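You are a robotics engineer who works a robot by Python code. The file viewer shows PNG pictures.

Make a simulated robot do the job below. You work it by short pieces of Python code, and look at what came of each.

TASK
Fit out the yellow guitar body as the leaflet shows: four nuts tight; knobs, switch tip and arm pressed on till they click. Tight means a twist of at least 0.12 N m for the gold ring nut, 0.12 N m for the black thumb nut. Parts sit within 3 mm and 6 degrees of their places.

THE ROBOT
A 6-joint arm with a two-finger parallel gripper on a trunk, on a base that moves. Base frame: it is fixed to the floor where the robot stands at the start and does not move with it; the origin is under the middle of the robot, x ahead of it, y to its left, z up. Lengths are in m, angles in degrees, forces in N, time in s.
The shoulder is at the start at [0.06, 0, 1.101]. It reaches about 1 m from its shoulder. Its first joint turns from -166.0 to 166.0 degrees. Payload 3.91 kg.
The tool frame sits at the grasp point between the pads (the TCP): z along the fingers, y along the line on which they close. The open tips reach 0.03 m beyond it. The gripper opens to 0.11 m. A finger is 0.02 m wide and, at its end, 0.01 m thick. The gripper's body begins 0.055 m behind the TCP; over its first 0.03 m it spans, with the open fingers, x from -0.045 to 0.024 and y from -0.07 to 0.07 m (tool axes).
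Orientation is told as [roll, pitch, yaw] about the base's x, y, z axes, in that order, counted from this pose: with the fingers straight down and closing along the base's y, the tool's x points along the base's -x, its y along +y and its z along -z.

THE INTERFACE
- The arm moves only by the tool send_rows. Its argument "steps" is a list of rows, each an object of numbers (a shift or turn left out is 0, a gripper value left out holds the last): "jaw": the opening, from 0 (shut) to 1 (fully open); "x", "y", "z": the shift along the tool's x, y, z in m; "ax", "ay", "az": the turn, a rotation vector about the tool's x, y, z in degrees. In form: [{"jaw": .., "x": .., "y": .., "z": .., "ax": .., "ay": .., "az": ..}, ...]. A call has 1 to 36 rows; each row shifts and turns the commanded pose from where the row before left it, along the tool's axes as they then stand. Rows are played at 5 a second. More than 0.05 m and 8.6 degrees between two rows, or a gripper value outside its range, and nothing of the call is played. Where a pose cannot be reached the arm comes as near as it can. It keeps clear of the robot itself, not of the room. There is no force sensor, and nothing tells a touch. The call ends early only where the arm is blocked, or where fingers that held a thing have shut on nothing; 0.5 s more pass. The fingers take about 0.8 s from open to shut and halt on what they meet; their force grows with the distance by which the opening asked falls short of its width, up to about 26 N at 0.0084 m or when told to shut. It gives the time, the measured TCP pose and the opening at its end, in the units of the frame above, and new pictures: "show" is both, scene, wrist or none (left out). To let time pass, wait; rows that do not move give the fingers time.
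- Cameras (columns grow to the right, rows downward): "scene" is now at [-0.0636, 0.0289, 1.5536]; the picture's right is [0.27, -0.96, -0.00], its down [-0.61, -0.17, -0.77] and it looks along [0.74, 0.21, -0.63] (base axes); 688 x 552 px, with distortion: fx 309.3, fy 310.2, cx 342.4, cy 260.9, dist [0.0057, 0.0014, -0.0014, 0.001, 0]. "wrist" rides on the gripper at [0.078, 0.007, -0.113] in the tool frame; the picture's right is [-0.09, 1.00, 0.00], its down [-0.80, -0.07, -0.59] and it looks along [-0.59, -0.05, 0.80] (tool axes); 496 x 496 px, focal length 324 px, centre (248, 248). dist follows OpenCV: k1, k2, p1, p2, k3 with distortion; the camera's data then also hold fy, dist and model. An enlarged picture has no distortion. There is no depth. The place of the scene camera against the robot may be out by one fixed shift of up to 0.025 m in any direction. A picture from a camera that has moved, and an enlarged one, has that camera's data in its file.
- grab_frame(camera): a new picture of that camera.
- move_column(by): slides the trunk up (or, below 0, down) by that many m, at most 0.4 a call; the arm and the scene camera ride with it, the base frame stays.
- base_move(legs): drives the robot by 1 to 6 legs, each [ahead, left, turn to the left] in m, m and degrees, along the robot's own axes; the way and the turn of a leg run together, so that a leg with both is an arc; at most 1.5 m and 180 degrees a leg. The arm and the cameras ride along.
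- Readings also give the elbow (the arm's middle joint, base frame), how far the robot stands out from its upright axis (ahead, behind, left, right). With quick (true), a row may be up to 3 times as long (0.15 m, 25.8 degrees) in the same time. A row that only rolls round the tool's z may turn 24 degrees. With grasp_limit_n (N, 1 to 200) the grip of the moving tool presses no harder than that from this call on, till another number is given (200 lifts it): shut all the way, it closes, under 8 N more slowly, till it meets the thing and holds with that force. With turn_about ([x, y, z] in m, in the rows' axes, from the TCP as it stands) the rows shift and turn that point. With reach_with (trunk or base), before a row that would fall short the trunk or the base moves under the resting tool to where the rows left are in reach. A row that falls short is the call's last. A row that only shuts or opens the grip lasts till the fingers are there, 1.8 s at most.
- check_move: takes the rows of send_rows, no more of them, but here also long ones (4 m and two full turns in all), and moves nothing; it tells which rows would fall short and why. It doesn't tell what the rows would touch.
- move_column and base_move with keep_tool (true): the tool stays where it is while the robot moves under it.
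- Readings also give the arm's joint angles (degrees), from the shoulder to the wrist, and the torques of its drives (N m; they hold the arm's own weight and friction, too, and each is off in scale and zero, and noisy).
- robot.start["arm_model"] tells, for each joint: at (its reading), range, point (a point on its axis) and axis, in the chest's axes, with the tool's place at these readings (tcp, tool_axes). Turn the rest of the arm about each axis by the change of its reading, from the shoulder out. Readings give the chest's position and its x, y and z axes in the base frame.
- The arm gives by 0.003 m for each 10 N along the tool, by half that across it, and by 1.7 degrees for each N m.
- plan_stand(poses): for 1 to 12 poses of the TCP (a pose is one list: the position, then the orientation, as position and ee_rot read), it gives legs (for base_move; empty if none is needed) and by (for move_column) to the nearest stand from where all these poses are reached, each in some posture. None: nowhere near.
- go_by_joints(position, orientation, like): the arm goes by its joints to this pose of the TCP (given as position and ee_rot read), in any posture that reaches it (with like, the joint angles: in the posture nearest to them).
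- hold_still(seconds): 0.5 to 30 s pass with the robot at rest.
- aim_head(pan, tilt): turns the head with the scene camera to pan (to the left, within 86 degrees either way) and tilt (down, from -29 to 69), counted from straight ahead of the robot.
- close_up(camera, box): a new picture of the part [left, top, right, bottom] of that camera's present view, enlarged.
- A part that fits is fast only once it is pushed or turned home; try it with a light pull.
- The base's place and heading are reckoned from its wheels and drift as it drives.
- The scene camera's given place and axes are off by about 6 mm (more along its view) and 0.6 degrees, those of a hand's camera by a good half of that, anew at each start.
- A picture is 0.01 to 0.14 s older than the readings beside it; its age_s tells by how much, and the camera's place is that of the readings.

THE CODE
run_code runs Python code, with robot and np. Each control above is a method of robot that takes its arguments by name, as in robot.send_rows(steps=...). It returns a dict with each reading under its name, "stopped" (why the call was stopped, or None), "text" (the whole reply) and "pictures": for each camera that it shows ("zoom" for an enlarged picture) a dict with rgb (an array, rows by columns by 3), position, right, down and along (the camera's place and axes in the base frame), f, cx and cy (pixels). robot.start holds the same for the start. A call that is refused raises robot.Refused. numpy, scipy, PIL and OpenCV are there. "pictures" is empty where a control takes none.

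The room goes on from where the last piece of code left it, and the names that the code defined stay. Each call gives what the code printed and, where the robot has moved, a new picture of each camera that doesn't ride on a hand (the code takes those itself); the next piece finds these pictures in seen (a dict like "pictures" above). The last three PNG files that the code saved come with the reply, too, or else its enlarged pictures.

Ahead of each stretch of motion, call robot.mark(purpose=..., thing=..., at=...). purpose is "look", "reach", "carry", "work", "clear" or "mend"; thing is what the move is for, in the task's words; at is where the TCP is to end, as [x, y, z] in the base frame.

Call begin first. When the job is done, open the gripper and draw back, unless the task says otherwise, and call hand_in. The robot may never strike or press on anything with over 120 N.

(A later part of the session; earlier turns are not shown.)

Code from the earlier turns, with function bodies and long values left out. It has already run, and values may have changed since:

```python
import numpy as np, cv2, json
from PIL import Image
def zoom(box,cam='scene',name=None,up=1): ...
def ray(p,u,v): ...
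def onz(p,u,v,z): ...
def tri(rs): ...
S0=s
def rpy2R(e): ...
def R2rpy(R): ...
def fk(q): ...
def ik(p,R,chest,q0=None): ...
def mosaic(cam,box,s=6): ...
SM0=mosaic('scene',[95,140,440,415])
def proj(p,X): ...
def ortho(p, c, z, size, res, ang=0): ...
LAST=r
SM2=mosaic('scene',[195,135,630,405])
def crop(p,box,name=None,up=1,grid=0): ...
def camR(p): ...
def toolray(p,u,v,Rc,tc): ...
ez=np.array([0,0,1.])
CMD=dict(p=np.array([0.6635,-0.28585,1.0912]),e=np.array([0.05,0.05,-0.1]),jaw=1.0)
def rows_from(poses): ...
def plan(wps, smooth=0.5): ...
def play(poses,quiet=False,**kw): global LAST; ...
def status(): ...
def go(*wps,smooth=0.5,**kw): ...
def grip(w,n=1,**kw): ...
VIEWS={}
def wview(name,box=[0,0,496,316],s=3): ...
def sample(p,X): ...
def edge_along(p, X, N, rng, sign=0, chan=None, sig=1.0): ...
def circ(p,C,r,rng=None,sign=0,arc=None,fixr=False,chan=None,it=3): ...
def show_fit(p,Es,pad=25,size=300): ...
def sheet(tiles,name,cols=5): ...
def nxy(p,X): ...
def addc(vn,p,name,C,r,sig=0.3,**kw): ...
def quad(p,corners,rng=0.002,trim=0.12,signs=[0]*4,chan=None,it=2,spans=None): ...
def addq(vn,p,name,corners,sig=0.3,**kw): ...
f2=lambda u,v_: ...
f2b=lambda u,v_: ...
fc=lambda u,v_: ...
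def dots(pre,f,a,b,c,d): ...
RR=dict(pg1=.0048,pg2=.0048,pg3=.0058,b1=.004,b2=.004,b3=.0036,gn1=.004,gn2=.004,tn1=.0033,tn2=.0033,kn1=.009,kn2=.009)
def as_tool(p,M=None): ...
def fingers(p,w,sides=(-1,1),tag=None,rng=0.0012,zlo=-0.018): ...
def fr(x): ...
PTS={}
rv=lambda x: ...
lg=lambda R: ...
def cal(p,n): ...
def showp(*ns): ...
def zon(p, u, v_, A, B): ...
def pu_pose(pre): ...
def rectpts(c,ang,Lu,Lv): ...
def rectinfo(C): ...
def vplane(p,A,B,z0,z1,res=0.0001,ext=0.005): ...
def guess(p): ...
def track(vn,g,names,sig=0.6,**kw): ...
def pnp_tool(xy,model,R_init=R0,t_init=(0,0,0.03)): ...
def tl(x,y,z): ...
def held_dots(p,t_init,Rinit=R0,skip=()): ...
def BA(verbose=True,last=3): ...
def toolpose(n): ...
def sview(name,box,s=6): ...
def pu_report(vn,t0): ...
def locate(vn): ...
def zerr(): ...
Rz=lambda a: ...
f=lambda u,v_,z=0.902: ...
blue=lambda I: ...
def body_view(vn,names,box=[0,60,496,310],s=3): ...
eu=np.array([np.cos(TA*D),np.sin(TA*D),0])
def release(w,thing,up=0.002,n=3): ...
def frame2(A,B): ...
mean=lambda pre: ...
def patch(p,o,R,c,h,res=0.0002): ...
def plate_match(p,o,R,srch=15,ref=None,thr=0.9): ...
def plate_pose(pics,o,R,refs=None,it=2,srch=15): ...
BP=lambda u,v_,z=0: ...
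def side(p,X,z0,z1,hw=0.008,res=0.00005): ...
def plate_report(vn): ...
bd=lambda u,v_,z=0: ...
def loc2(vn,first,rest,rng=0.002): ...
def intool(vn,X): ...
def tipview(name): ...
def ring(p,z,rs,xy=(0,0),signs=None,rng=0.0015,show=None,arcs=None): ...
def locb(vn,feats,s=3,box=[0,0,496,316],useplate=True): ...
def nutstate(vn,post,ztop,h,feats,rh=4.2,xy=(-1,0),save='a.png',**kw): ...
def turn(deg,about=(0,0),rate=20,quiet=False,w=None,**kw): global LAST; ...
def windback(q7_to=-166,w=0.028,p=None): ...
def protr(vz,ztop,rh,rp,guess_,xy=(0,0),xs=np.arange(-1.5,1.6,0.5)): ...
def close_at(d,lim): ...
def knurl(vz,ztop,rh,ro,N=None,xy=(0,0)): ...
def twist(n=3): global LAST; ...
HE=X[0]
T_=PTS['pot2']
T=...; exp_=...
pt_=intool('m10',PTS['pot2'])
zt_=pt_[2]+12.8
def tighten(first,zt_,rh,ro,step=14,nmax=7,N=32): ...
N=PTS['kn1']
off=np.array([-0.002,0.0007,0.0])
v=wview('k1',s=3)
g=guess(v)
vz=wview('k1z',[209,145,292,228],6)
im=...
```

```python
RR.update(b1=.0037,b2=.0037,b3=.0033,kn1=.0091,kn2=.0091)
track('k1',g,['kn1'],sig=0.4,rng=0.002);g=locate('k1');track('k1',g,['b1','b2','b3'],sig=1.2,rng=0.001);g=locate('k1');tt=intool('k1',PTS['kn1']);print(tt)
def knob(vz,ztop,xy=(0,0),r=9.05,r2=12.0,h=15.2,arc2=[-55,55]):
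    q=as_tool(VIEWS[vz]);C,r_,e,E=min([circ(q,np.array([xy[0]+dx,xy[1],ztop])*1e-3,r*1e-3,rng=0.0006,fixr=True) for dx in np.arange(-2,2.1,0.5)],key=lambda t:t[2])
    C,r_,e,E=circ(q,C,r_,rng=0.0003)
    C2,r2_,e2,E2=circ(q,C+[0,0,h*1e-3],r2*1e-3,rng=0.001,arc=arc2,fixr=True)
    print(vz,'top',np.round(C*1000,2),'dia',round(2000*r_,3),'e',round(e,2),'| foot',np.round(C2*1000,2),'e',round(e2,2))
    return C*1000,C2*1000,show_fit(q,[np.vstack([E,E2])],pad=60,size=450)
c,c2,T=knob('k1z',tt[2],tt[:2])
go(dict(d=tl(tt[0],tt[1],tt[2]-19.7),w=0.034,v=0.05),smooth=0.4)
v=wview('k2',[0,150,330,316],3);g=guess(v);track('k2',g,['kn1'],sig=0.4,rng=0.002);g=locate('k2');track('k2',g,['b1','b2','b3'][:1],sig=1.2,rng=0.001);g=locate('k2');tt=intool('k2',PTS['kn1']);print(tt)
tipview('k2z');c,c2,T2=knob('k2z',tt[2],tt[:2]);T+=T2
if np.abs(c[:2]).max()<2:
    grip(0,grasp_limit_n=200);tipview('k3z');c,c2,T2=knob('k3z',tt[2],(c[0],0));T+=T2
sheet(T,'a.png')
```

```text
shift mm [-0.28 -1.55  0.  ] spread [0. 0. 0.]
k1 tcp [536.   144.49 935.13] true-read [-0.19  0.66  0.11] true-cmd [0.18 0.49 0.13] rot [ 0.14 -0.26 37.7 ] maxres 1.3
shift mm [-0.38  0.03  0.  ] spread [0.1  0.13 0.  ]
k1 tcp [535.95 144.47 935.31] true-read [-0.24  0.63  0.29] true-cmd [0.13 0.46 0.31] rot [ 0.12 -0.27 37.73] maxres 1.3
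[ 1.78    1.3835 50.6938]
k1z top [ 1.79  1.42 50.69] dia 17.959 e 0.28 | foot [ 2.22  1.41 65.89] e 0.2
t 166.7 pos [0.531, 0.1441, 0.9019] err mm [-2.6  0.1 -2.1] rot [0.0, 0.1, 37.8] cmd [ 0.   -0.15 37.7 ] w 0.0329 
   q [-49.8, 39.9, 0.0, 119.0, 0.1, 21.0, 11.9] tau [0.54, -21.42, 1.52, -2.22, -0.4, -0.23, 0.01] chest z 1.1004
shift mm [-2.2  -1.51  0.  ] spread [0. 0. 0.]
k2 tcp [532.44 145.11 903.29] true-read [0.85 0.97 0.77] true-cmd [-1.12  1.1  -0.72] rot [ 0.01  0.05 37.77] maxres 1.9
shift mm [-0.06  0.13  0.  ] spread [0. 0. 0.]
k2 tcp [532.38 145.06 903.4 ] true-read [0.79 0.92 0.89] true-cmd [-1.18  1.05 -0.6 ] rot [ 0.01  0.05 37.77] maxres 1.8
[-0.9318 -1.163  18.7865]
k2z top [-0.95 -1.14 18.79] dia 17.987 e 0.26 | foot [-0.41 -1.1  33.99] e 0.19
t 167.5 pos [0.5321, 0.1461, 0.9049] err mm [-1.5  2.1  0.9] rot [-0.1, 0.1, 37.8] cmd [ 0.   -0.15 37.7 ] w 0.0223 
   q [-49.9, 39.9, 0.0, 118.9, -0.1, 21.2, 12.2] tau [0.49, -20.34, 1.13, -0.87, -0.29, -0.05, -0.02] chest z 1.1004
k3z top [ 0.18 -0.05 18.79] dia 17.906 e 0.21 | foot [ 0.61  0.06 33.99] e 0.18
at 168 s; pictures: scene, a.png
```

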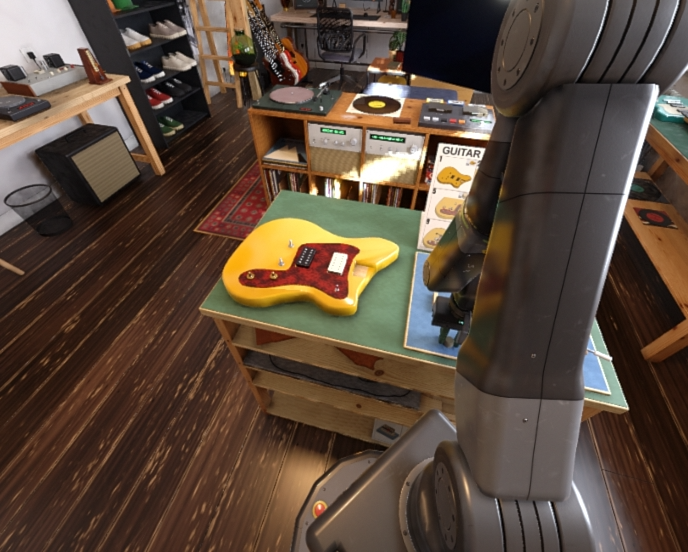

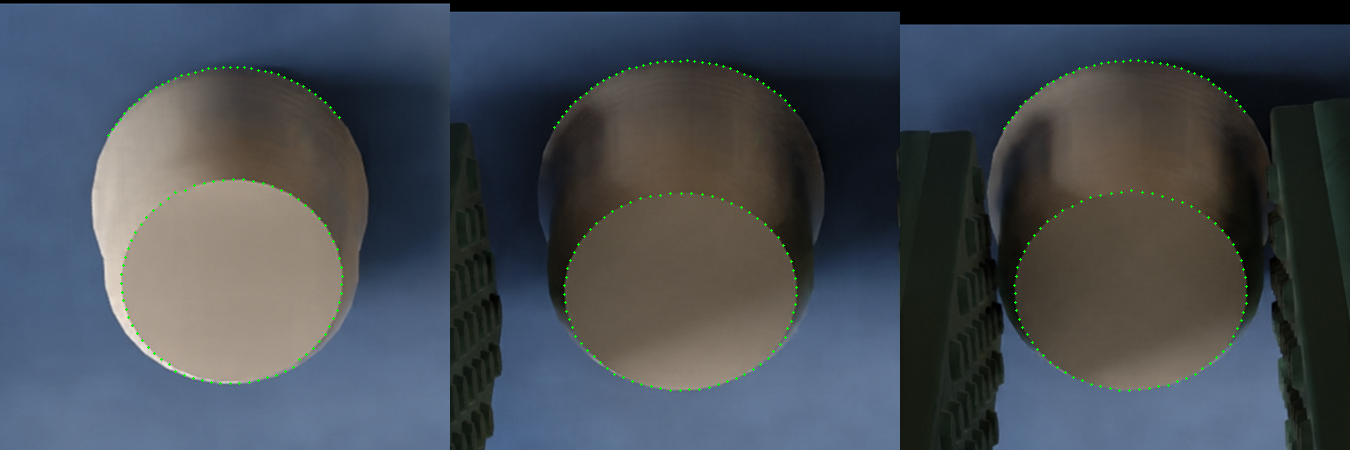

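```python
T_=PTS['pot1'];off=np.array([-0.002,0.0008,0.0])
robot.mark(purpose='carry',thing='knob',at=[float(T_[0]),float(T_[1]),0.948])
go(dict(d=0.075*ez,v=0.12),dict(p=np.array([T_[0],T_[1],0.995])-off,e=[0,0,37.7]),dict(p=T_+0.043*ez-off,v=0.06),smooth=0.5)
g=locb('k4',['sT1','pot2']);crop(g,[0,0,1488,948],'a.png',0.75);pt_=intool('k4',PTS['pot1']);print(pt_)
tipview('k4z');c,c2,T=knob('k4z',19.35,(0,0),h=16.1);sheet(T,'b.png')
```

```text
t 172.5 pos [0.2529, 0.5735, 0.966] err mm [-4.3 -0.5 -1.6] rot [-0.1, 0.1, 37.8] cmd [ 0.   0.  37.7] w 0.0223 
   q [-97.8, 56.2, 0.0, 61.1, 0.0, 62.7, 60.0] tau [0.77, -37.99, 1.12, -6.81, -0.96, -0.16, -0.08] chest z 1.1008
32 k4 tcp [254.59 573.82 966.74] true-read [0.34 0.28 0.32] true-cmd [-2.57 -0.2  -0.83] rot [-0.03  0.03 37.7 ] maxres 2.3
    pot2 seen at [0.   0.05] r 2.07 e 0.19
[-1.0904  0.4583 42.1674]
k4z top [-0.2  -0.08 19.35] dia 17.972 e 0.18 | foot [-0.03 -0.01 35.45] e 0.22
at 173 s; pictures: scene, a.png, b.png
```

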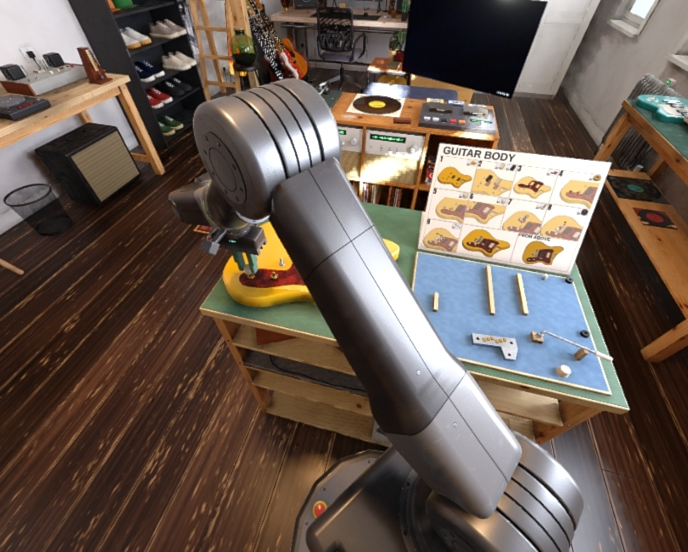

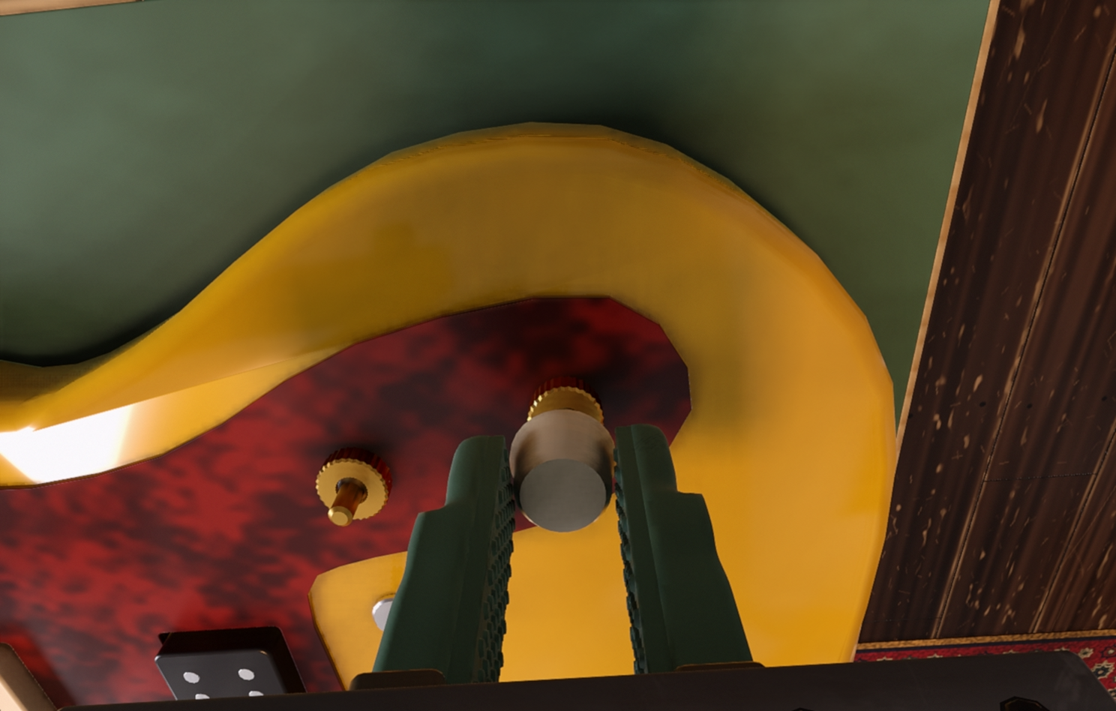

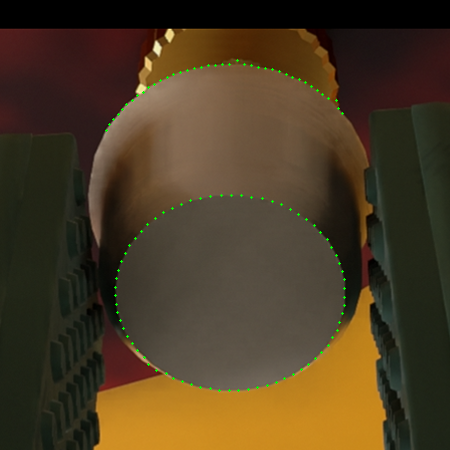

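```python
def fitstate(vn,post,ztop,feats,fn=None,**kw):
    g=locb(vn,feats);pt_=intool(vn,PTS[post]);tipview(vn+'z');c,c2,T=knob(vn+'z',ztop,(0,0),**{'h':16.1,**kw})
    print('  post in tool',np.round(pt_,2),'entered',round(c2[2]-pt_[2],2));sheet(T,'a.png');return pt_,c,c2
go(dict(d=tl(-0.9,0.45,5.3),v=0.012),smooth=0.2)
pt_,c,c2=fitstate('k5','pot1',19.35,['pot2'])
d=pt_-c2
if np.abs(d[:2]).max()<0.9:
    go(dict(d=tl(d[0]*.7,d[1]*.7,0.7),v=0.005),dict(d=tl(0,0,d[2]+4.3),v=0.012),smooth=0.2)
    pt_,c,c2=fitstate('k6','pot1',19.35,['pot2'])
```

```text
t 173.8 pos [0.254, 0.5759, 0.9623] err mm [-3.6  1.   0. ] rot [0.0, 0.1, 37.8] cmd [ 0.   0.  37.7] w 0.0223 
   q [-97.7, 56.7, 0.0, 60.9, 0.0, 62.3, 59.9] tau [1.73, -37.5, 0.75, -6.96, -0.99, -0.11, -0.1] chest z 1.1008
29 k5 tcp [254.79 575.09 962.09] true-read [ 0.66 -0.41  0.12] true-cmd [-2.82  0.16 -0.18] rot [-0.02  0.05 37.68] maxres 1.3
    pot2 seen at [0.04 0.07] r 2.07 e 0.24
k5z top [-0.21 -0.08 19.35] dia 17.975 e 0.19 | foot [-0.03 -0.01 35.45] e 0.24
  post in tool [-0.16 -0.43 37.52] entered -2.07
t 174.9 pos [0.2543, 0.5748, 0.9544] err mm [-3.6  0.1 -0.8] rot [-0.1, 0.2, 37.8] cmd [ 0.   0.  37.7] w 0.0223 
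   q [-97.6, 57.3, 0.0, 60.9, 0.1, 61.8, 59.8] tau [0.54, -38.18, 0.79, -6.68, -1.28, -0.28, 0.01] chest z 1.1008
28 k6 tcp [255.33 575.21 955.5 ] true-read [0.84 0.45 0.67] true-cmd [-2.53  0.46  0.3 ] rot [-0.04  0.16 37.69] maxres 1.7
    pot2 seen at [0.06 0.04] r 2.09 e 0.25
k6z top [-0.23 -0.08 19.35] dia 17.996 e 0.22 | foot [-0.02 -0.01 35.45] e 0.3
  post in tool [ 0.28 -0.19 30.93] entered 4.52
at 175 s; pictures: scene, a.png
```

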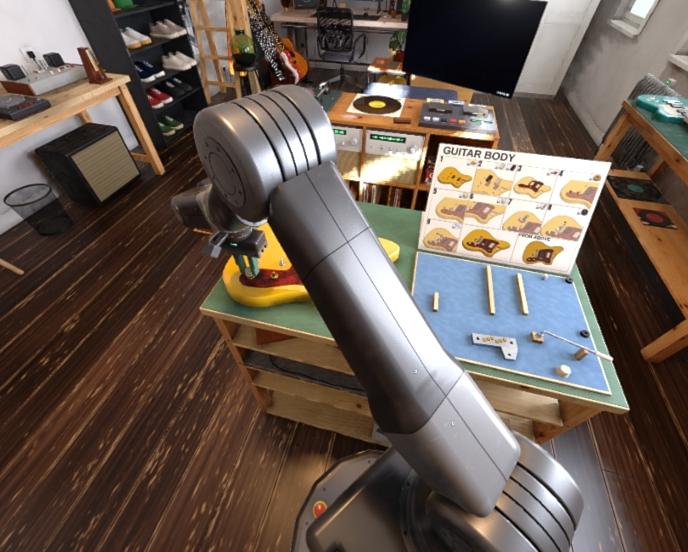

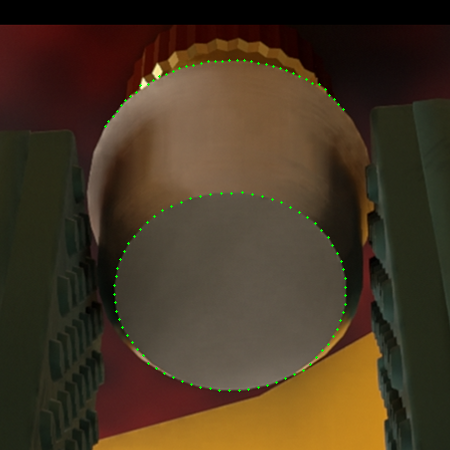

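```python
robot.mark(purpose='work',thing='knob',at=[float(T_[0]),float(T_[1]),0.948])
go(dict(d=tl(0.2,-0.1,8.5),v=0.012),smooth=0.2)
pt_,c,c2=fitstate('k7','pot1',19.35,['pot2'])
go(dict(d=tl(0,0,3.5),v=0.012),smooth=0.2)
pt_,c,c2=fitstate('k8','pot1',19.35,['pot2'])
z=zoom([215,240,295,304],name='b.png')
```

```text
t 176.1 pos [0.2546, 0.575, 0.9481] err mm [-3.2  0.5  1.4] rot [-0.2, 0.1, 37.8] cmd [ 0.   0.  37.7] w 0.0223 
   q [-97.7, 57.9, 0.0, 60.9, 0.0, 61.3, 59.9] tau [0.43, -30.93, 1.04, -5.3, -0.7, -0.68, 0.09] chest z 1.0999
24 k7 tcp [254.99 574.93 949.45] true-read [0.29 0.09 0.88] true-cmd [-2.77  0.38  2.75] rot [-0.19  0.11 37.69] maxres 1.8
    pot2 seen at [0.02 0.02] r 2.08 e 0.18
k7z top [-0.23 -0.09 19.35] dia 17.995 e 0.26 | foot [-0.01 -0.02 35.45] e 0.22
  post in tool [-0.12 -0.11 24.88] entered 10.57
t 176.8 pos [0.2546, 0.5751, 0.9481] err mm [-3.2  0.6  4.9] rot [-0.2, 0.1, 37.8] cmd [ 0.   0.  37.7] w 0.0223 
   q [-97.7, 58.0, 0.0, 60.6, 0.0, 61.5, 59.8] tau [1.91, -24.94, 1.74, -5.13, -0.62, -1.18, -0.17] chest z 1.1011
24 k8 tcp [255.02 574.96 949.43] true-read [ 0.27 -0.    0.83] true-cmd [-2.75  0.41  6.23] rot [-0.21  0.14 37.7 ] maxres 1.7
    pot2 seen at [0.02 0.02] r 2.08 e 0.21
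k8z top [-0.23 -0.09 19.35] dia 17.996 e 0.24 | foot [-0.01 -0.03 35.45] e 0.21
  post in tool [-0.09 -0.11 24.86] entered 10.59
at 177 s; pictures: scene, a.png, b.png
```

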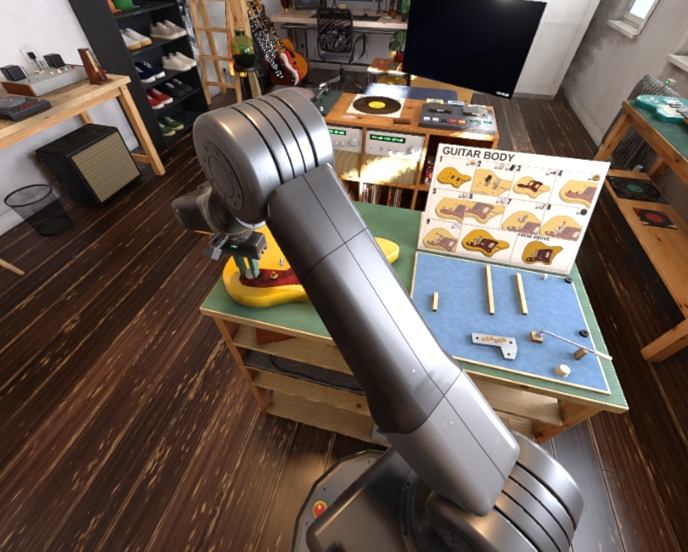

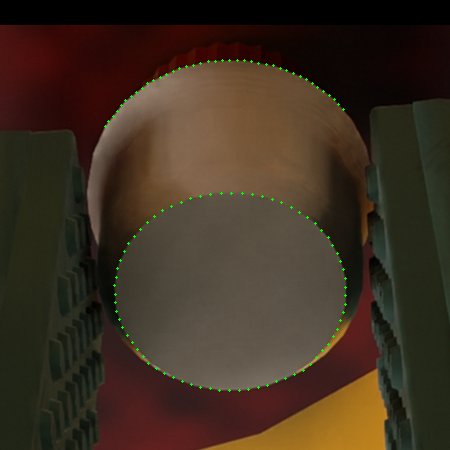

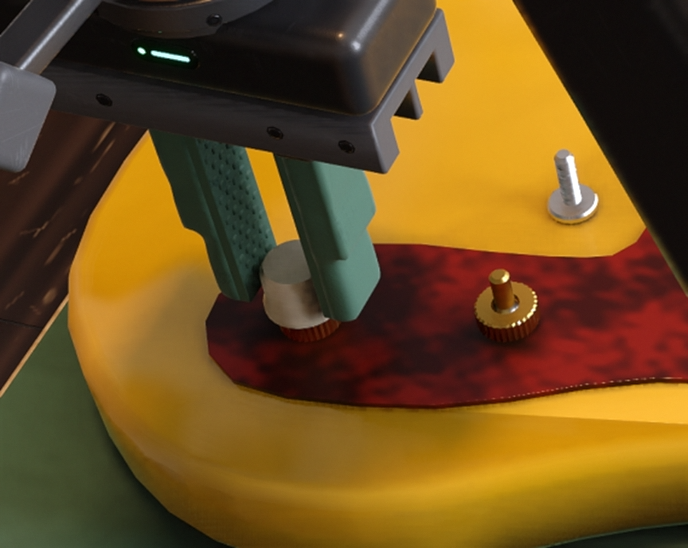

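```python
go(dict(d=tl(0,0,3.0),v=0.012),smooth=0.2)
pt_,c,c2=fitstate('k9','pot1',19.35,['pot2'])
Rt,pt=toolpose('k9')
go(dict(p=np.r_[CMD['p'][:2],pt[2]+0.0012],v=0.02),smooth=0.3)
pt_,c,c2=fitstate('k10','pot1',19.35,['pot2'])
```

```text
t 177.8 pos [0.2557, 0.5748, 0.9476] err mm [-2.1  0.3  7.4] rot [-0.1, 0.0, 37.7] cmd [ 0.   0.  37.7] w 0.0226 
   q [-97.7, 58.2, 0.0, 60.6, 0.0, 61.3, 59.9] tau [1.49, -20.62, 1.4, -4.07, -0.1, -1.39, -0.18] chest z 1.101
24 k9 tcp [255.23 575.08 948.14] true-read [-0.22  0.47  0.13] true-cmd [-2.53  0.54  7.93] rot [-0.1  -0.01 37.61] maxres 0.9
    pot2 seen at [0.   0.03] r 2.06 e 0.2
k9z top [-0.72 -0.16 19.35] dia 18.17 e 0.21 | foot [-0.27 -0.12 35.45] e 0.22
  post in tool [ 0.22 -0.13 23.57] entered 11.88
t 178.7 pos [0.2558, 0.5749, 0.9475] err mm [-2.   0.4 -1.8] rot [-0.1, 0.1, 37.7] cmd [ 0.   0.  37.7] w 0.0222 
   q [-97.7, 57.8, 0.0, 61.0, 0.1, 61.1, 59.9] tau [0.78, -39.4, 0.81, -7.49, -1.11, -0.71, -0.05] chest z 1.1002
24 k10 tcp [255.33 575.14 947.99] true-read [-0.25  0.46  0.09] true-cmd [-2.43  0.59 -1.34] rot [-0.09  0.08 37.62] maxres 0.9
    pot2 seen at [-0.    0.02] r 2.07 e 0.16
k10z top [-0.73 -0.11 19.35] dia 18.201 e 0.2 | foot [-0.28 -0.12 35.45] e 0.25
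  post in tool [ 0.29 -0.12 23.42] entered 12.03
at 179 s; pictures: scene, a.png
```

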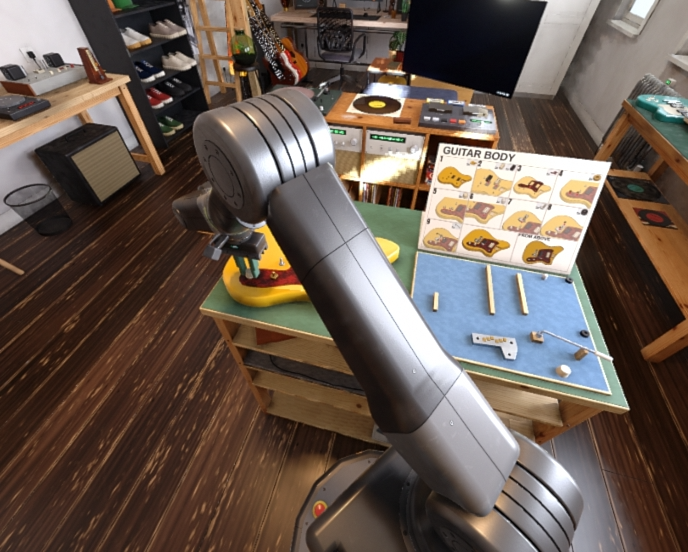

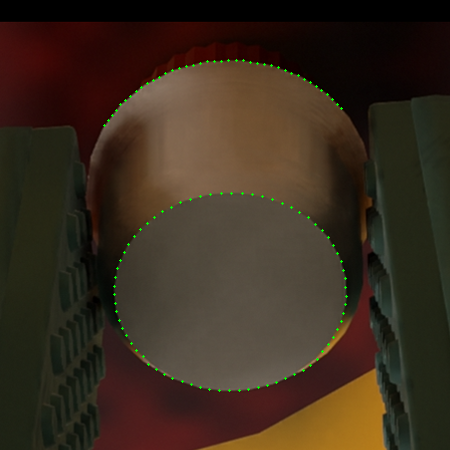

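```python
go(dict(d=tl(0,0,-1.3),v=0.01),smooth=0.1)
pt_,c,c2=fitstate('k11','pot1',17.9,['pot2'])
```

```text
t 179.4 pos [0.2558, 0.5748, 0.9475] err mm [-2.   0.3 -3.1] rot [0.0, 0.1, 37.7] cmd [ 0.   0.  37.7] w 0.0222 
   q [-97.7, 57.7, 0.0, 61.2, 0.1, 61.0, 59.9] tau [1.11, -45.1, 0.86, -8.74, -1.55, -0.2, -0.06] chest z 1.1001
24 k11 tcp [255.34 575.1  948.04] true-read [-0.24  0.47  0.14] true-cmd [-2.42  0.56 -2.6 ] rot [-0.01  0.07 37.61] maxres 0.9
    pot2 seen at [0.   0.01] r 2.07 e 0.16
k11z top [ 0.18 -0.03 17.9 ] dia 17.996 e 0.2 | foot [ 0.38 -0.05 34.  ] e 0.21
  post in tool [ 0.28 -0.12 23.46] entered 10.54
at 179 s; pictures: scene, a.png
```

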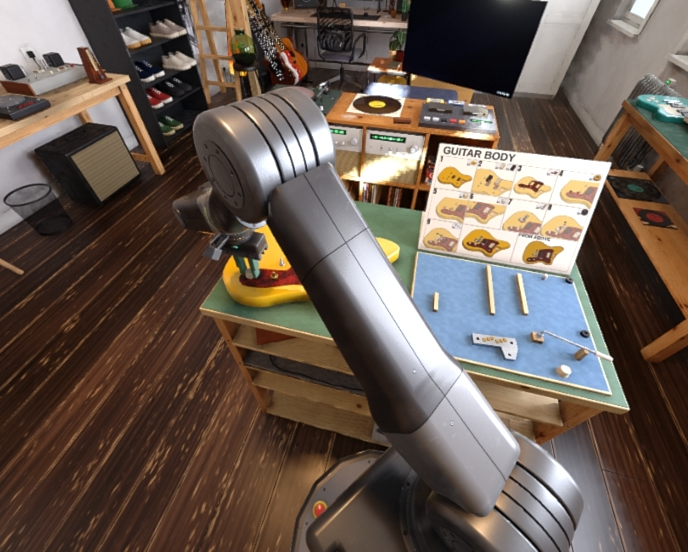

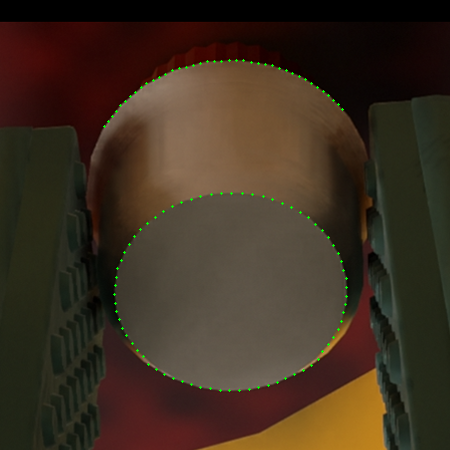

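```python
release(0.038,'knob',up=-0.002,n=3)
S2=cal(SM2,'S2');E,C2,r2,e=addc('S2',S2,'kn2',onz(S2,1230+980,660+738,PTS['kn1'][2]),0.009,rng=0.0007,sign=-1,sig=0.6);PTS['kn2']=C2;N=C2;print(N,r2)
off=np.array([-0.0012,0.0009,0.0])
robot.mark(purpose='reach',thing='knob',at=[float(N[0]),float(N[1]),0.904])
go(dict(d=0.045*ez,v=0.12),dict(p=np.array([0.55,0.26,1.0])),dict(p=np.array([N[0],N[1],0.985])-off,e=[0,-0.15,37.7],w=0.04),dict(p=np.array([N[0],N[1],0.95])-off,v=0.1),smooth=0.5)
v=wview('l1',s=3); crop(v,[0,0,1488,948],'a.png',0.75);g=guess(v)
z=zoom([235,225,350,317],name='b.png',up=1.3)
```

```text
opened to 0.038
[ 0.671  -0.0485  0.8846] 0.009083591570360532
t 185.8 pos [0.6711, -0.0468, 0.9486] err mm [-1.1  2.6 -1.4] rot [-0.1, -0.1, 37.8] cmd [ 0.   -0.15 37.7 ] w 0.038 
   q [-11.1, 36.8, 0.0, 107.0, -0.1, 36.0, -26.6] tau [0.87, -23.56, 1.33, -4.27, -0.66, -0.22, 0.02] chest z 1.0998
at 186 s; pictures: scene, a.png, b.png
```

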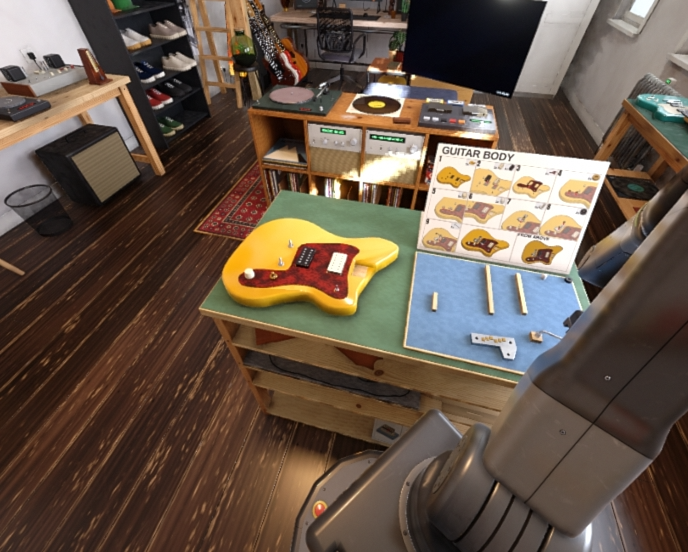

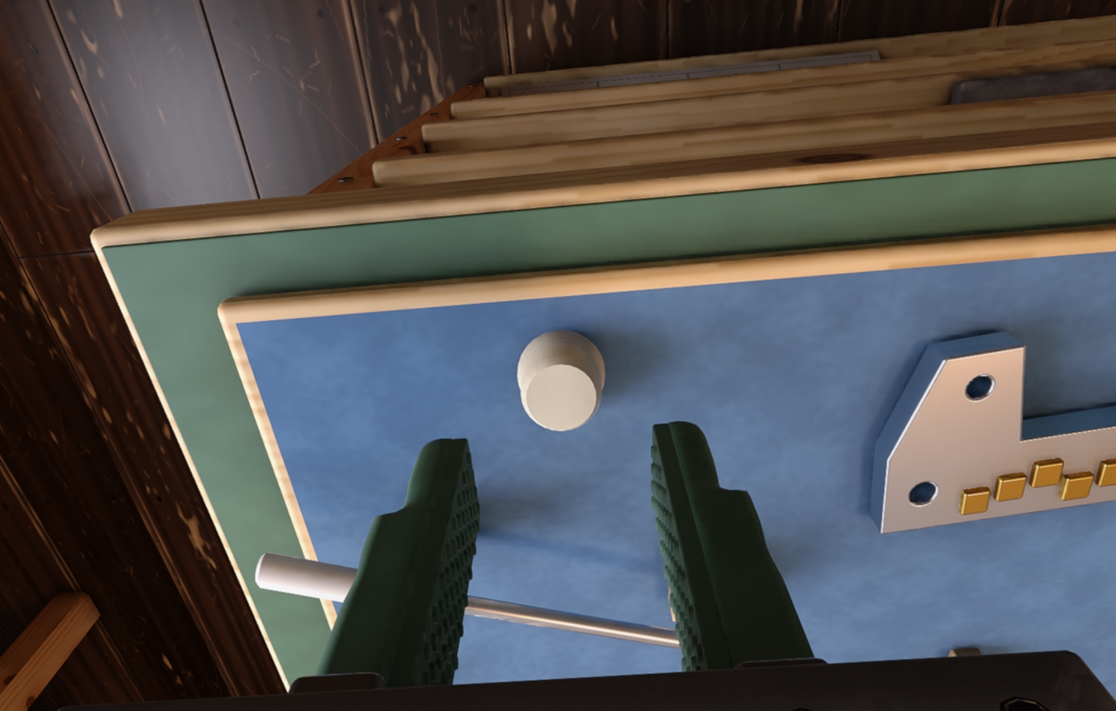

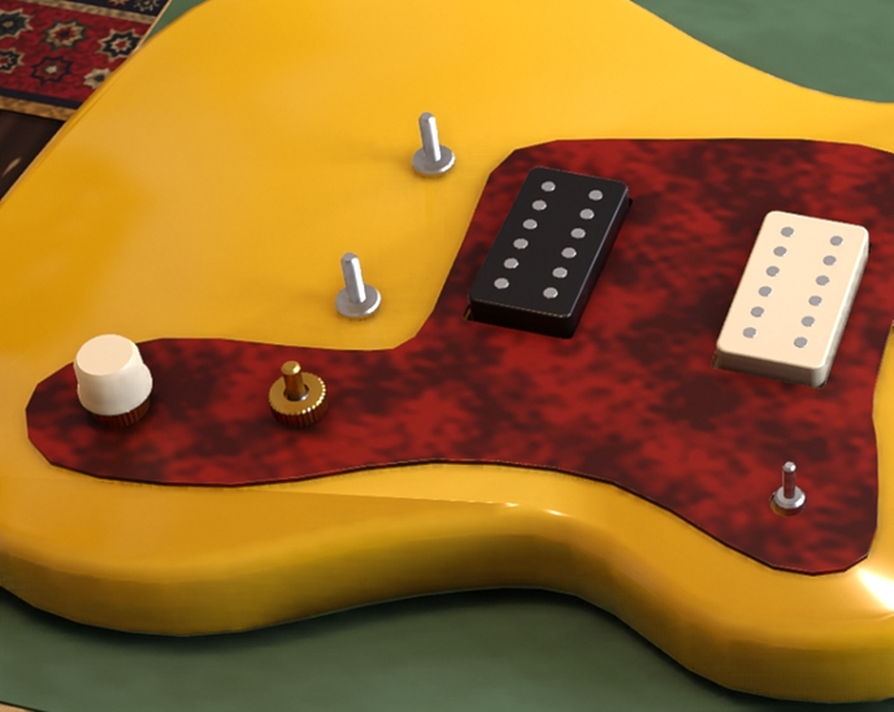

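```python
track('l1',g,['kn2'],sig=0.4,rng=0.002);g=locate('l1');track('l1',g,['b2','b3'],sig=1.2,rng=0.001);g=locate('l1');tt=intool('l1',PTS['kn2']);print(tt,intool('l1',HE))
go(dict(d=tl(tt[0],tt[1],tt[2]-19.2),w=0.034,v=0.06),smooth=0.4)
def knobz(vz,z0,dia=17.99,xy=(0,0),**kw):
    q=as_tool(VIEWS[vz]);r=kw.get('r',9.05)
    C,r_,e,E=min([circ(q,np.array([xy[0]+dx,xy[1]+dy,z0])*1e-3,r*1e-3,rng=0.0007,fixr=True,it=2) for dx in np.arange(-3,3.1,0.75) for dy in(-1.5,-.75,0,.75,1.5)],key=lambda t:t[2]);C,r_,e,E=circ(q,C,r_,rng=0.0003)
    X=(q['position']+(C-q['position'])*dia/(2000*r_))*1000
    return knob(vz,X[2],X[:2],**{'h':16.1,**kw})
tipview('l2z');c,c2,T=knobz('l2z',19.2)
if np.abs(c[:2]).max()<2 and abs(c[2]-19.2)<2:
    grip(0,grasp_limit_n=200);tipview('l3z');c,c2,T2=knobz('l3z',c[2]);T+=T2
sheet(T,'a.png')
```

```text
shift mm [-0.9   0.32  0.  ] spread [0. 0. 0.]
l1 tcp [671.71 -47.27 949.45] true-read [ 0.25 -0.34  0.01] true-cmd [-0.52  2.15 -0.55] rot [-0.11 -0.05 37.72] maxres 0.7
shift mm [-0.01 -0.13  0.  ] spread [0.   0.05 0.  ]
l1 tcp [671.68 -47.29 949.54] true-read [ 0.22 -0.36  0.11] true-cmd [-0.55  2.13 -0.46] rot [-0.11 -0.05 37.72] maxres 0.7
[ 1.3225 -0.4473 64.9296] [-29.9604 -81.9242  41.607 ]
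t 187.3 pos [0.6694, -0.0498, 0.9024] err mm [-2.1  0.8 -1.9] rot [0.2, -0.3, 37.8] cmd [ 0.   -0.15 37.7 ] w 0.0341 
   q [-10.7, 43.2, 0.0, 107.8, 0.6, 28.7, -27.6] tau [0.44, -26.09, 1.19, -3.21, -0.69, -0.21, -0.01] chest z 1.0998
l2z top [-1.    0.28 18.72] dia 17.99 e 0.23 | foot [-0.8   0.25 34.82] e 0.26
t 188.1 pos [0.6708, -0.048, 0.9028] err mm [-0.7  2.6 -1.5] rot [0.2, -0.2, 37.8] cmd [ 0.   -0.15 37.7 ] w 0.0228 
   q [-10.7, 43.2, 0.0, 107.6, 0.6, 29.0, -27.6] tau [0.45, -25.5, 1.49, -3.17, -0.5, -0.15, -0.03] chest z 1.0998
l3z top [-0.2  -0.01 19.  ] dia 17.99 e 0.26 | foot [ 0.06 -0.07 35.1 ] e 0.22
at 188 s; pictures: scene, a.png
```

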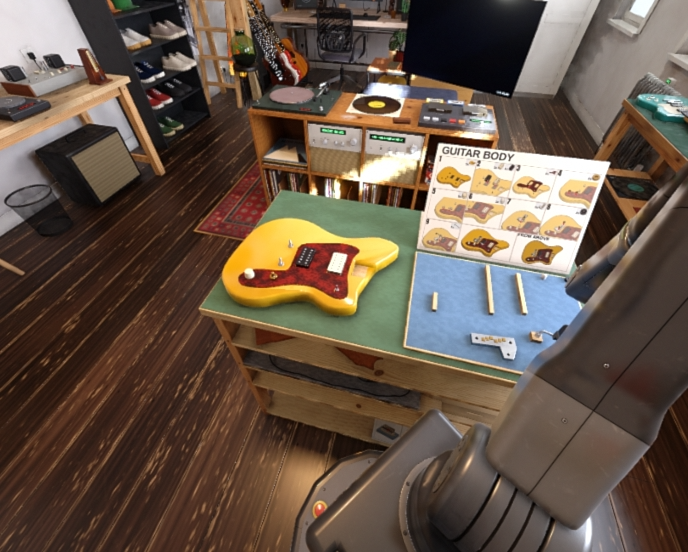

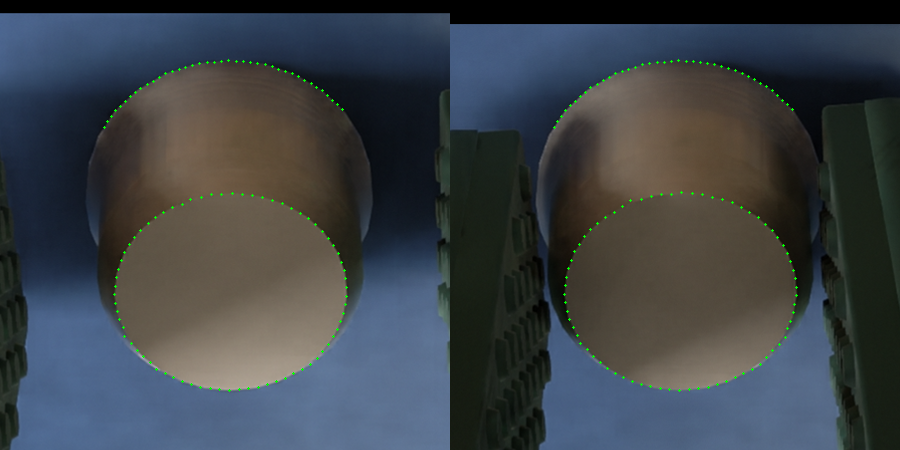

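```python
T_=PTS['pot2'];off=np.array([-0.0022,0.0006,-0.0003])
robot.mark(purpose='carry',thing='knob',at=[float(T_[0]),float(T_[1]),0.949])
go(dict(d=0.08*ez,v=0.12),dict(p=np.array([0.55,0.26,1.0])),dict(p=np.array([T_[0],T_[1],0.99])-off,e=[0,0,37.7]),dict(p=T_+0.040*ez-off,v=0.05),smooth=0.5)
def fitstate(vn,post,ztop,feats,**kw):
    g=locb(vn,feats);pt_=intool(vn,PTS[post]);tipview(vn+'z');c,c2,T=knobz(vn+'z',ztop,**kw)
    print('  post in tool',np.round(pt_,2),'entered',round(c2[2]-pt_[2],2));sheet(T,'a.png');return pt_,c,c2
pt_,c,c2=fitstate('l4','pot2',19.0,['sT1']);crop(VIEWS['l4'],[0,0,1488,948],'b.png',0.6)
```

```text
t 194.2 pos [0.3015, 0.5372, 0.9634] err mm [-3.2 -0.3 -1.5] rot [-0.2, -0.1, 37.7] cmd [ 0.   0.  37.7] w 0.0228 
   q [-93.8, 52.5, 0.0, 69.2, -0.2, 58.2, 56.1] tau [1.0, -36.18, 1.54, -6.48, -0.98, -0.03, -0.13] chest z 1.1011
45 l4 tcp [301.68 537.73 964.57] true-read [-0.35  0.64  0.4 ] true-cmd [-3.05  0.19 -0.3 ] rot [-0.14 -0.1  37.59] maxres 1.9
    sT1 seen at [0.16 0.05] r 2.08 e 0.08
l4z top [-0.4  -0.02 19.19] dia 17.99 e 0.29 | foot [-0.11 -0.07 35.29] e 0.22
  post in tool [-0.85 -0.1  40.  ] entered -4.71
at 194 s; pictures: scene, a.png, b.png
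```

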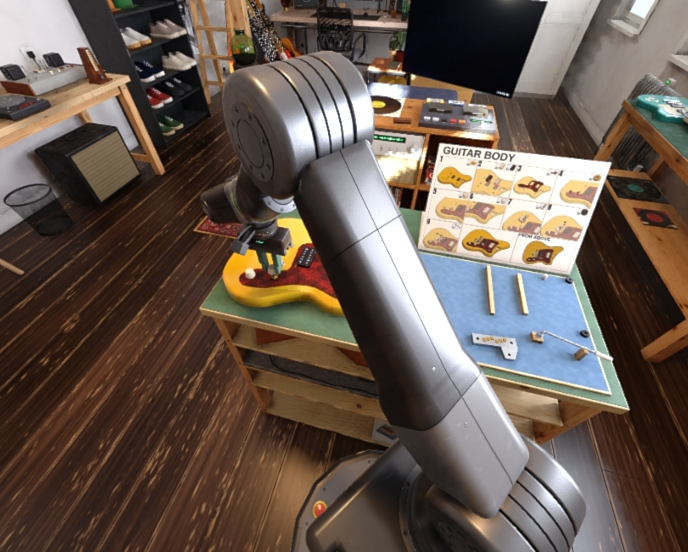

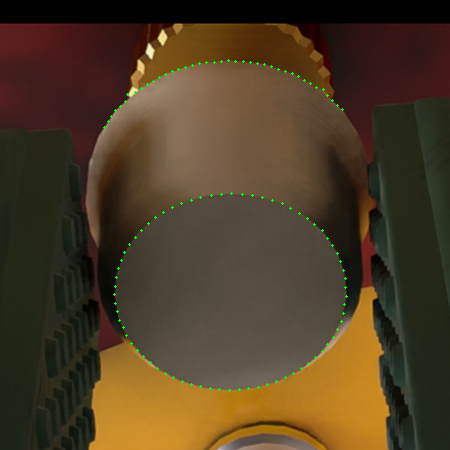

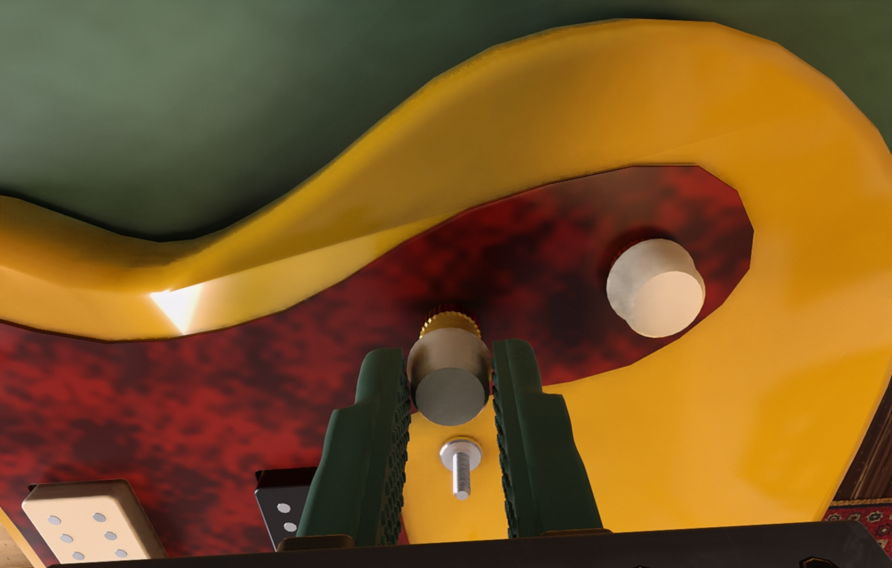

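```python
d=pt_-c2
go(dict(d=tl(d[0]*.8,d[1]*.8,2.5),v=0.008),dict(d=tl(0,0,d[2]+1.0),v=0.012),smooth=0.2)
pt_,c,c2=fitstate('l5','pot2',19.1,['sT1'])
ent=c2[2]-pt_[2];d=pt_-c2
if ent>2.4:
    robot.mark(purpose='work',thing='knob',at=[float(T_[0]),float(T_[1]),0.949])
    go(dict(d=tl(d[0]*.5,d[1]*.5,10.55-ent+6),v=0.014),smooth=0.2)
    pt_,c,c2=fitstate('l6','pot2',19.1,['sT1']);Rt,pt=toolpose('l6')
    go(dict(p=np.r_[CMD['p'][:2],pt[2]+0.0022],v=0.02),smooth=0.3)
    pt_,c,c2=fitstate('l7','pot2',19.1,['sT1'])
```

```text
t 195.2 pos [0.3018, 0.5403, 0.9591] err mm [-3.4  2.4  2.4] rot [-0.1, -0.2, 37.7] cmd [ 0.   0.  37.7] w 0.0228 
   q [-93.6, 53.2, 0.0, 69.0, -0.3, 57.7, 56.0] tau [0.81, -28.28, 1.71, -4.82, -0.24, -0.24, -0.11] chest z 1.1013
43 l5 tcp [303.13 539.67 959.73] true-read [0.54 0.29 0.09] true-cmd [-2.08  1.79  3.06] rot [-0.07 -0.21 37.57] maxres 1.6
    sT1 seen at [0.16 0.13] r 2.07 e 0.1
l5z top [-0.35 -0.02 19.1 ] dia 17.99 e 0.3 | foot [-0.07 -0.07 35.2 ] e 0.22
  post in tool [ 1.54 -0.81 35.15] entered 0.05
at 195 s; pictures: scene, a.png
```

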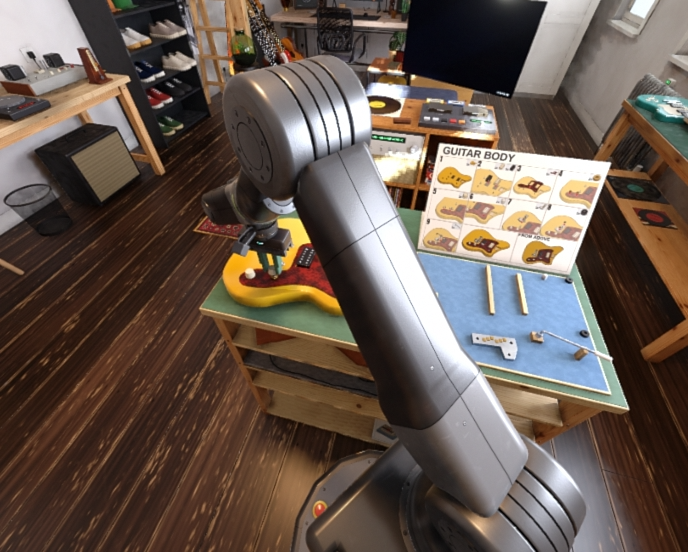

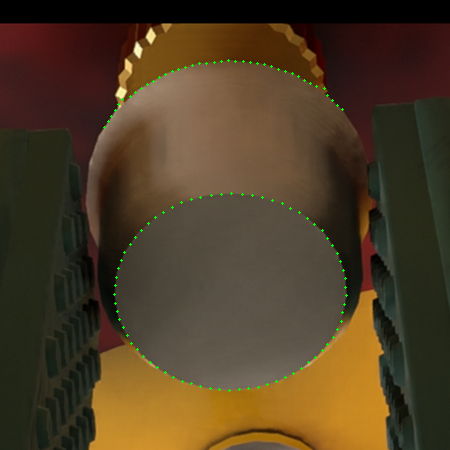

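```python
robot.mark(purpose='mend',thing='knob',at=[float(T_[0]),float(T_[1]),0.958])
go(dict(d=tl(0,0,-2.6),v=0.012),dict(d=tl(1.3,-0.6,0),v=0.006),smooth=0.1)
pt_,c,c2=fitstate('l6','pot2',19.1,['sT1'])
```

```text
t 196.0 pos [0.3021, 0.5391, 0.9584] err mm [-2.5  2.5 -0.9] rot [-0.2, -0.1, 37.7] cmd [ 0.   0.  37.7] w 0.0228 
   q [-93.7, 53.1, 0.0, 69.2, -0.2, 57.7, 56.1] tau [0.36, -35.13, 0.89, -5.74, -0.99, -0.21, 0.08] chest z 1.101
43 l6 tcp [302.   538.71 959.02] true-read [ 0.12 -0.16  0.41] true-cmd [-2.56  2.1  -0.25] rot [-0.16 -0.14 37.59] maxres 2.6
    sT1 seen at [0.15 0.08] r 2.07 e 0.09
l6z top [-0.36 -0.02 19.11] dia 17.99 e 0.27 | foot [-0.07 -0.07 35.21] e 0.29
  post in tool [ 0.01 -0.68 34.45] entered 0.76
at 196 s; pictures: scene, a.png
```

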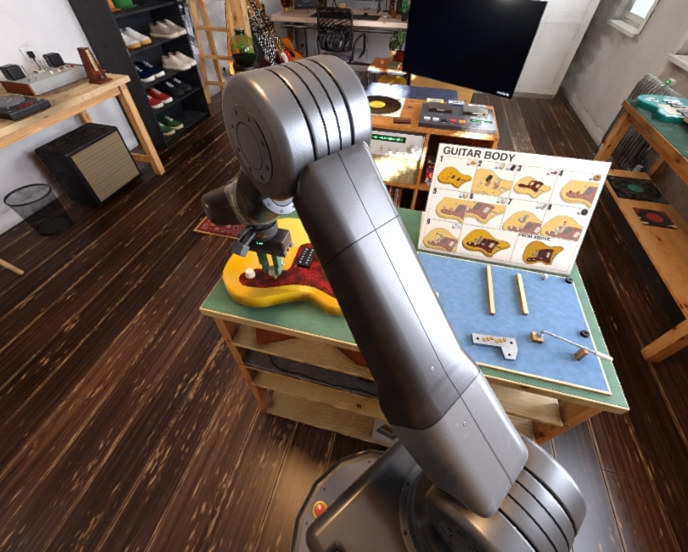

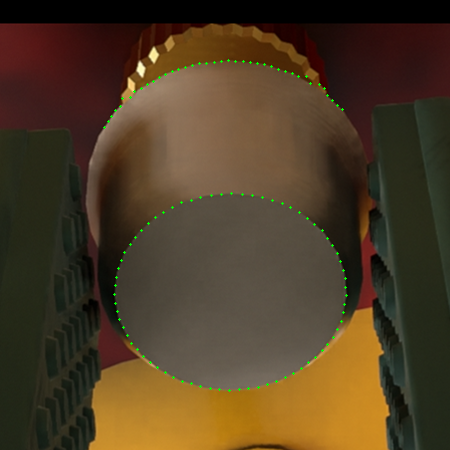

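```python
robot.mark(purpose='work',thing='knob',at=[float(T_[0]),float(T_[1]),0.949])
go(dict(d=tl(0,-0.4,4),v=0.012),smooth=0.2)
pt_,c,c2=fitstate('l7','pot2',19.1,['sT1'])
ent=c2[2]-pt_[2];d=pt_-c2
if ent>3:
    go(dict(d=tl(d[0]*.5,d[1]*.5,10.55-ent+6),v=0.014),smooth=0.2)
    pt_,c,c2=fitstate('l8','pot2',19.1,['sT1']);Rt,pt=toolpose('l8')
    go(dict(p=np.r_[CMD['p'][:2],pt[2]+0.0022],v=0.02),smooth=0.3)
    pt_,c,c2=fitstate('l9','pot2',19.1,['sT1'])
```

```text
t 196.7 pos [0.3008, 0.5381, 0.9545] err mm [-4.   1.8 -0.8] rot [-0.1, -0.2, 37.7] cmd [ 0.   0.  37.7] w 0.0228 
   q [-93.7, 53.3, 0.0, 69.6, -0.2, 57.0, 56.1] tau [0.46, -34.82, 1.49, -5.67, -0.83, 0.06, 0.0] chest z 1.1011
38 l7 tcp [301.91 537.66 954.77] true-read [ 0.24  0.13 -0.13] true-cmd [-2.9   1.37 -0.49] rot [-0.09 -0.2  37.61] maxres 1.8
    sT1 seen at [0.18 0.13] r 2.07 e 0.11
l7z top [-0.33 -0.02 19.05] dia 17.99 e 0.23 | foot [-0.03 -0.06 35.15] e 0.36
  post in tool [-0.68  0.04 30.2 ] entered 4.94
t 198.1 pos [0.3017, 0.5372, 0.9485] err mm [-3.3  0.7  4.8] rot [0.2, -0.3, 37.7] cmd [ 0.   0.  37.7] w 0.0228 
   q [-93.7, 53.9, 0.0, 69.6, -0.1, 56.1, 55.9] tau [1.06, -22.75, 1.52, -2.57, -0.1, 0.25, -0.05] chest z 1.1012
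36 l8 tcp [302.14 538.01 949.16] true-read [0.12 0.77 0.63] true-cmd [-2.89  1.48  5.5 ] rot [ 0.21 -0.29 37.66] maxres 1.5
l8z top [-0.27 -0.   18.95] dia 17.99 e 0.25 | foot [ 0.01 -0.05 35.05] e 0.21
  post in tool [-0.26 -0.23 24.59] entered 10.45
t 199.0 pos [0.3017, 0.5373, 0.9485] err mm [-3.3  0.8 -2.9] rot [0.1, -0.2, 37.7] cmd [ 0.   0.  37.7] w 0.0228 
   q [-93.7, 53.7, 0.0, 69.8, -0.1, 56.2, 55.9] tau [1.48, -37.56, 1.12, -4.8, -1.13, 0.52, 0.01] chest z 1.0997
36 l9 tcp [302.15 538.05 949.2 ] true-read [-0.15  1.47  0.42] true-cmd [-2.88  1.52 -2.17] rot [ 0.13 -0.2  37.66] maxres 2.9
l9z top [-0.26 -0.01 18.94] dia 17.99 e 0.24 | foot [ 0.01 -0.04 35.04] e 0.22
  post in tool [-0.27 -0.22 24.62] entered 10.41
at 199 s; pictures: scene, a.png
```

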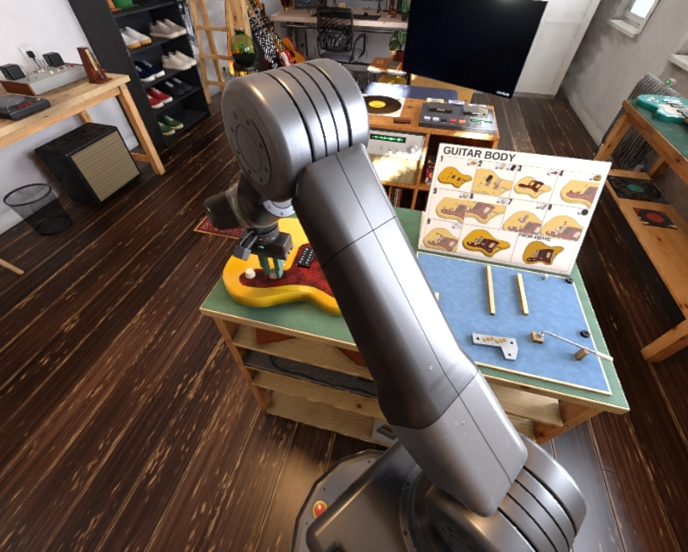

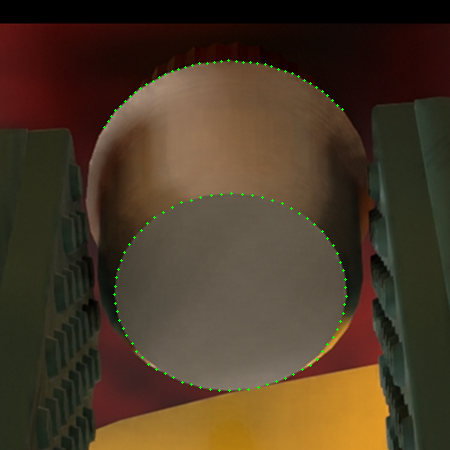

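```python
go(dict(d=tl(0,0,-1.1),v=0.01),smooth=0.1)
pt_,c,c2=fitstate('l10','pot2',19.0,[])
assert c2[2]-pt_[2]>10.2
# leaflet face, for clearance
g1=cal(VIEWS['g1'],'g1');S2=cal(SM2,'S2');S0c=cal(SM0,'S0')
LB=tri([ray(g1,120/.75,852/.75),ray(S2,1300+932,20+815)]);print('leaflet foot right',LB,LB[0]@eu)
q=proj(SM0,onz(S0,777/2,296/2,1.1));LT=tri([ray(S0c,*q),ray(S2,1300+1173,20+152)]);print('leaflet top right',LT,LT[0]@eu)
N=PTS['tip'];print(N,N@eu,PTS['tn2']@eu)
release(0.038,'knob',up=-0.0025,n=3)
off=np.array([-0.002,0.001,-0.0003])
robot.mark(purpose='reach',thing='switch tip',at=[float(N[0]),float(N[1]),0.906])
P=plan([dict(d=0.045*ez,v=0.12),dict(p=np.array([N[0],N[1],0.985])-off-0.01*eu,e=[0,-0.15,37.7],w=0.03),dict(p=np.array([N[0],N[1],0.935])-off,v=0.1)],0.5)
print(robot.check_move(steps=rows_from(P))['text'])
```

```text
t 199.5 pos [0.3017, 0.5374, 0.9485] err mm [-3.3  0.9 -4. ] rot [0.0, -0.2, 37.8] cmd [ 0.   0.  37.7] w 0.0228 
   q [-93.7, 53.8, 0.0, 69.7, -0.1, 56.4, 55.9] tau [1.44, -39.53, 1.51, -7.39, -1.44, 0.07, -0.04] chest z 1.0999
36 l10 tcp [302.12 538.1  949.22] true-read [-0.19  1.38  0.41] true-cmd [-2.91  1.56 -3.24] rot [ 0.06 -0.15 37.66] maxres 2.8
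l10z top [-0.25 -0.02 18.93] dia 17.99 e 0.25 | foot [ 0.02 -0.05 35.03] e 0.21
  post in tool [-0.29 -0.24 24.65] entered 10.38
leaflet foot right (array([0.9693, 0.0756, 0.8675]), [2.4672620121909454e-05, 2.4672620121683316e-05]) 0.812698073274125
leaflet top right (array([1.0803, 0.1645, 1.1282]), [0.0009111212002897416, 0.000911121200289822]) 0.9548655040957066
[0.8942 0.1118 0.8865] 0.7754719298271966 0.7834628096315824
opened to 0.0377
every row is in reach
at 200 s; pictures: scene, a.png
```

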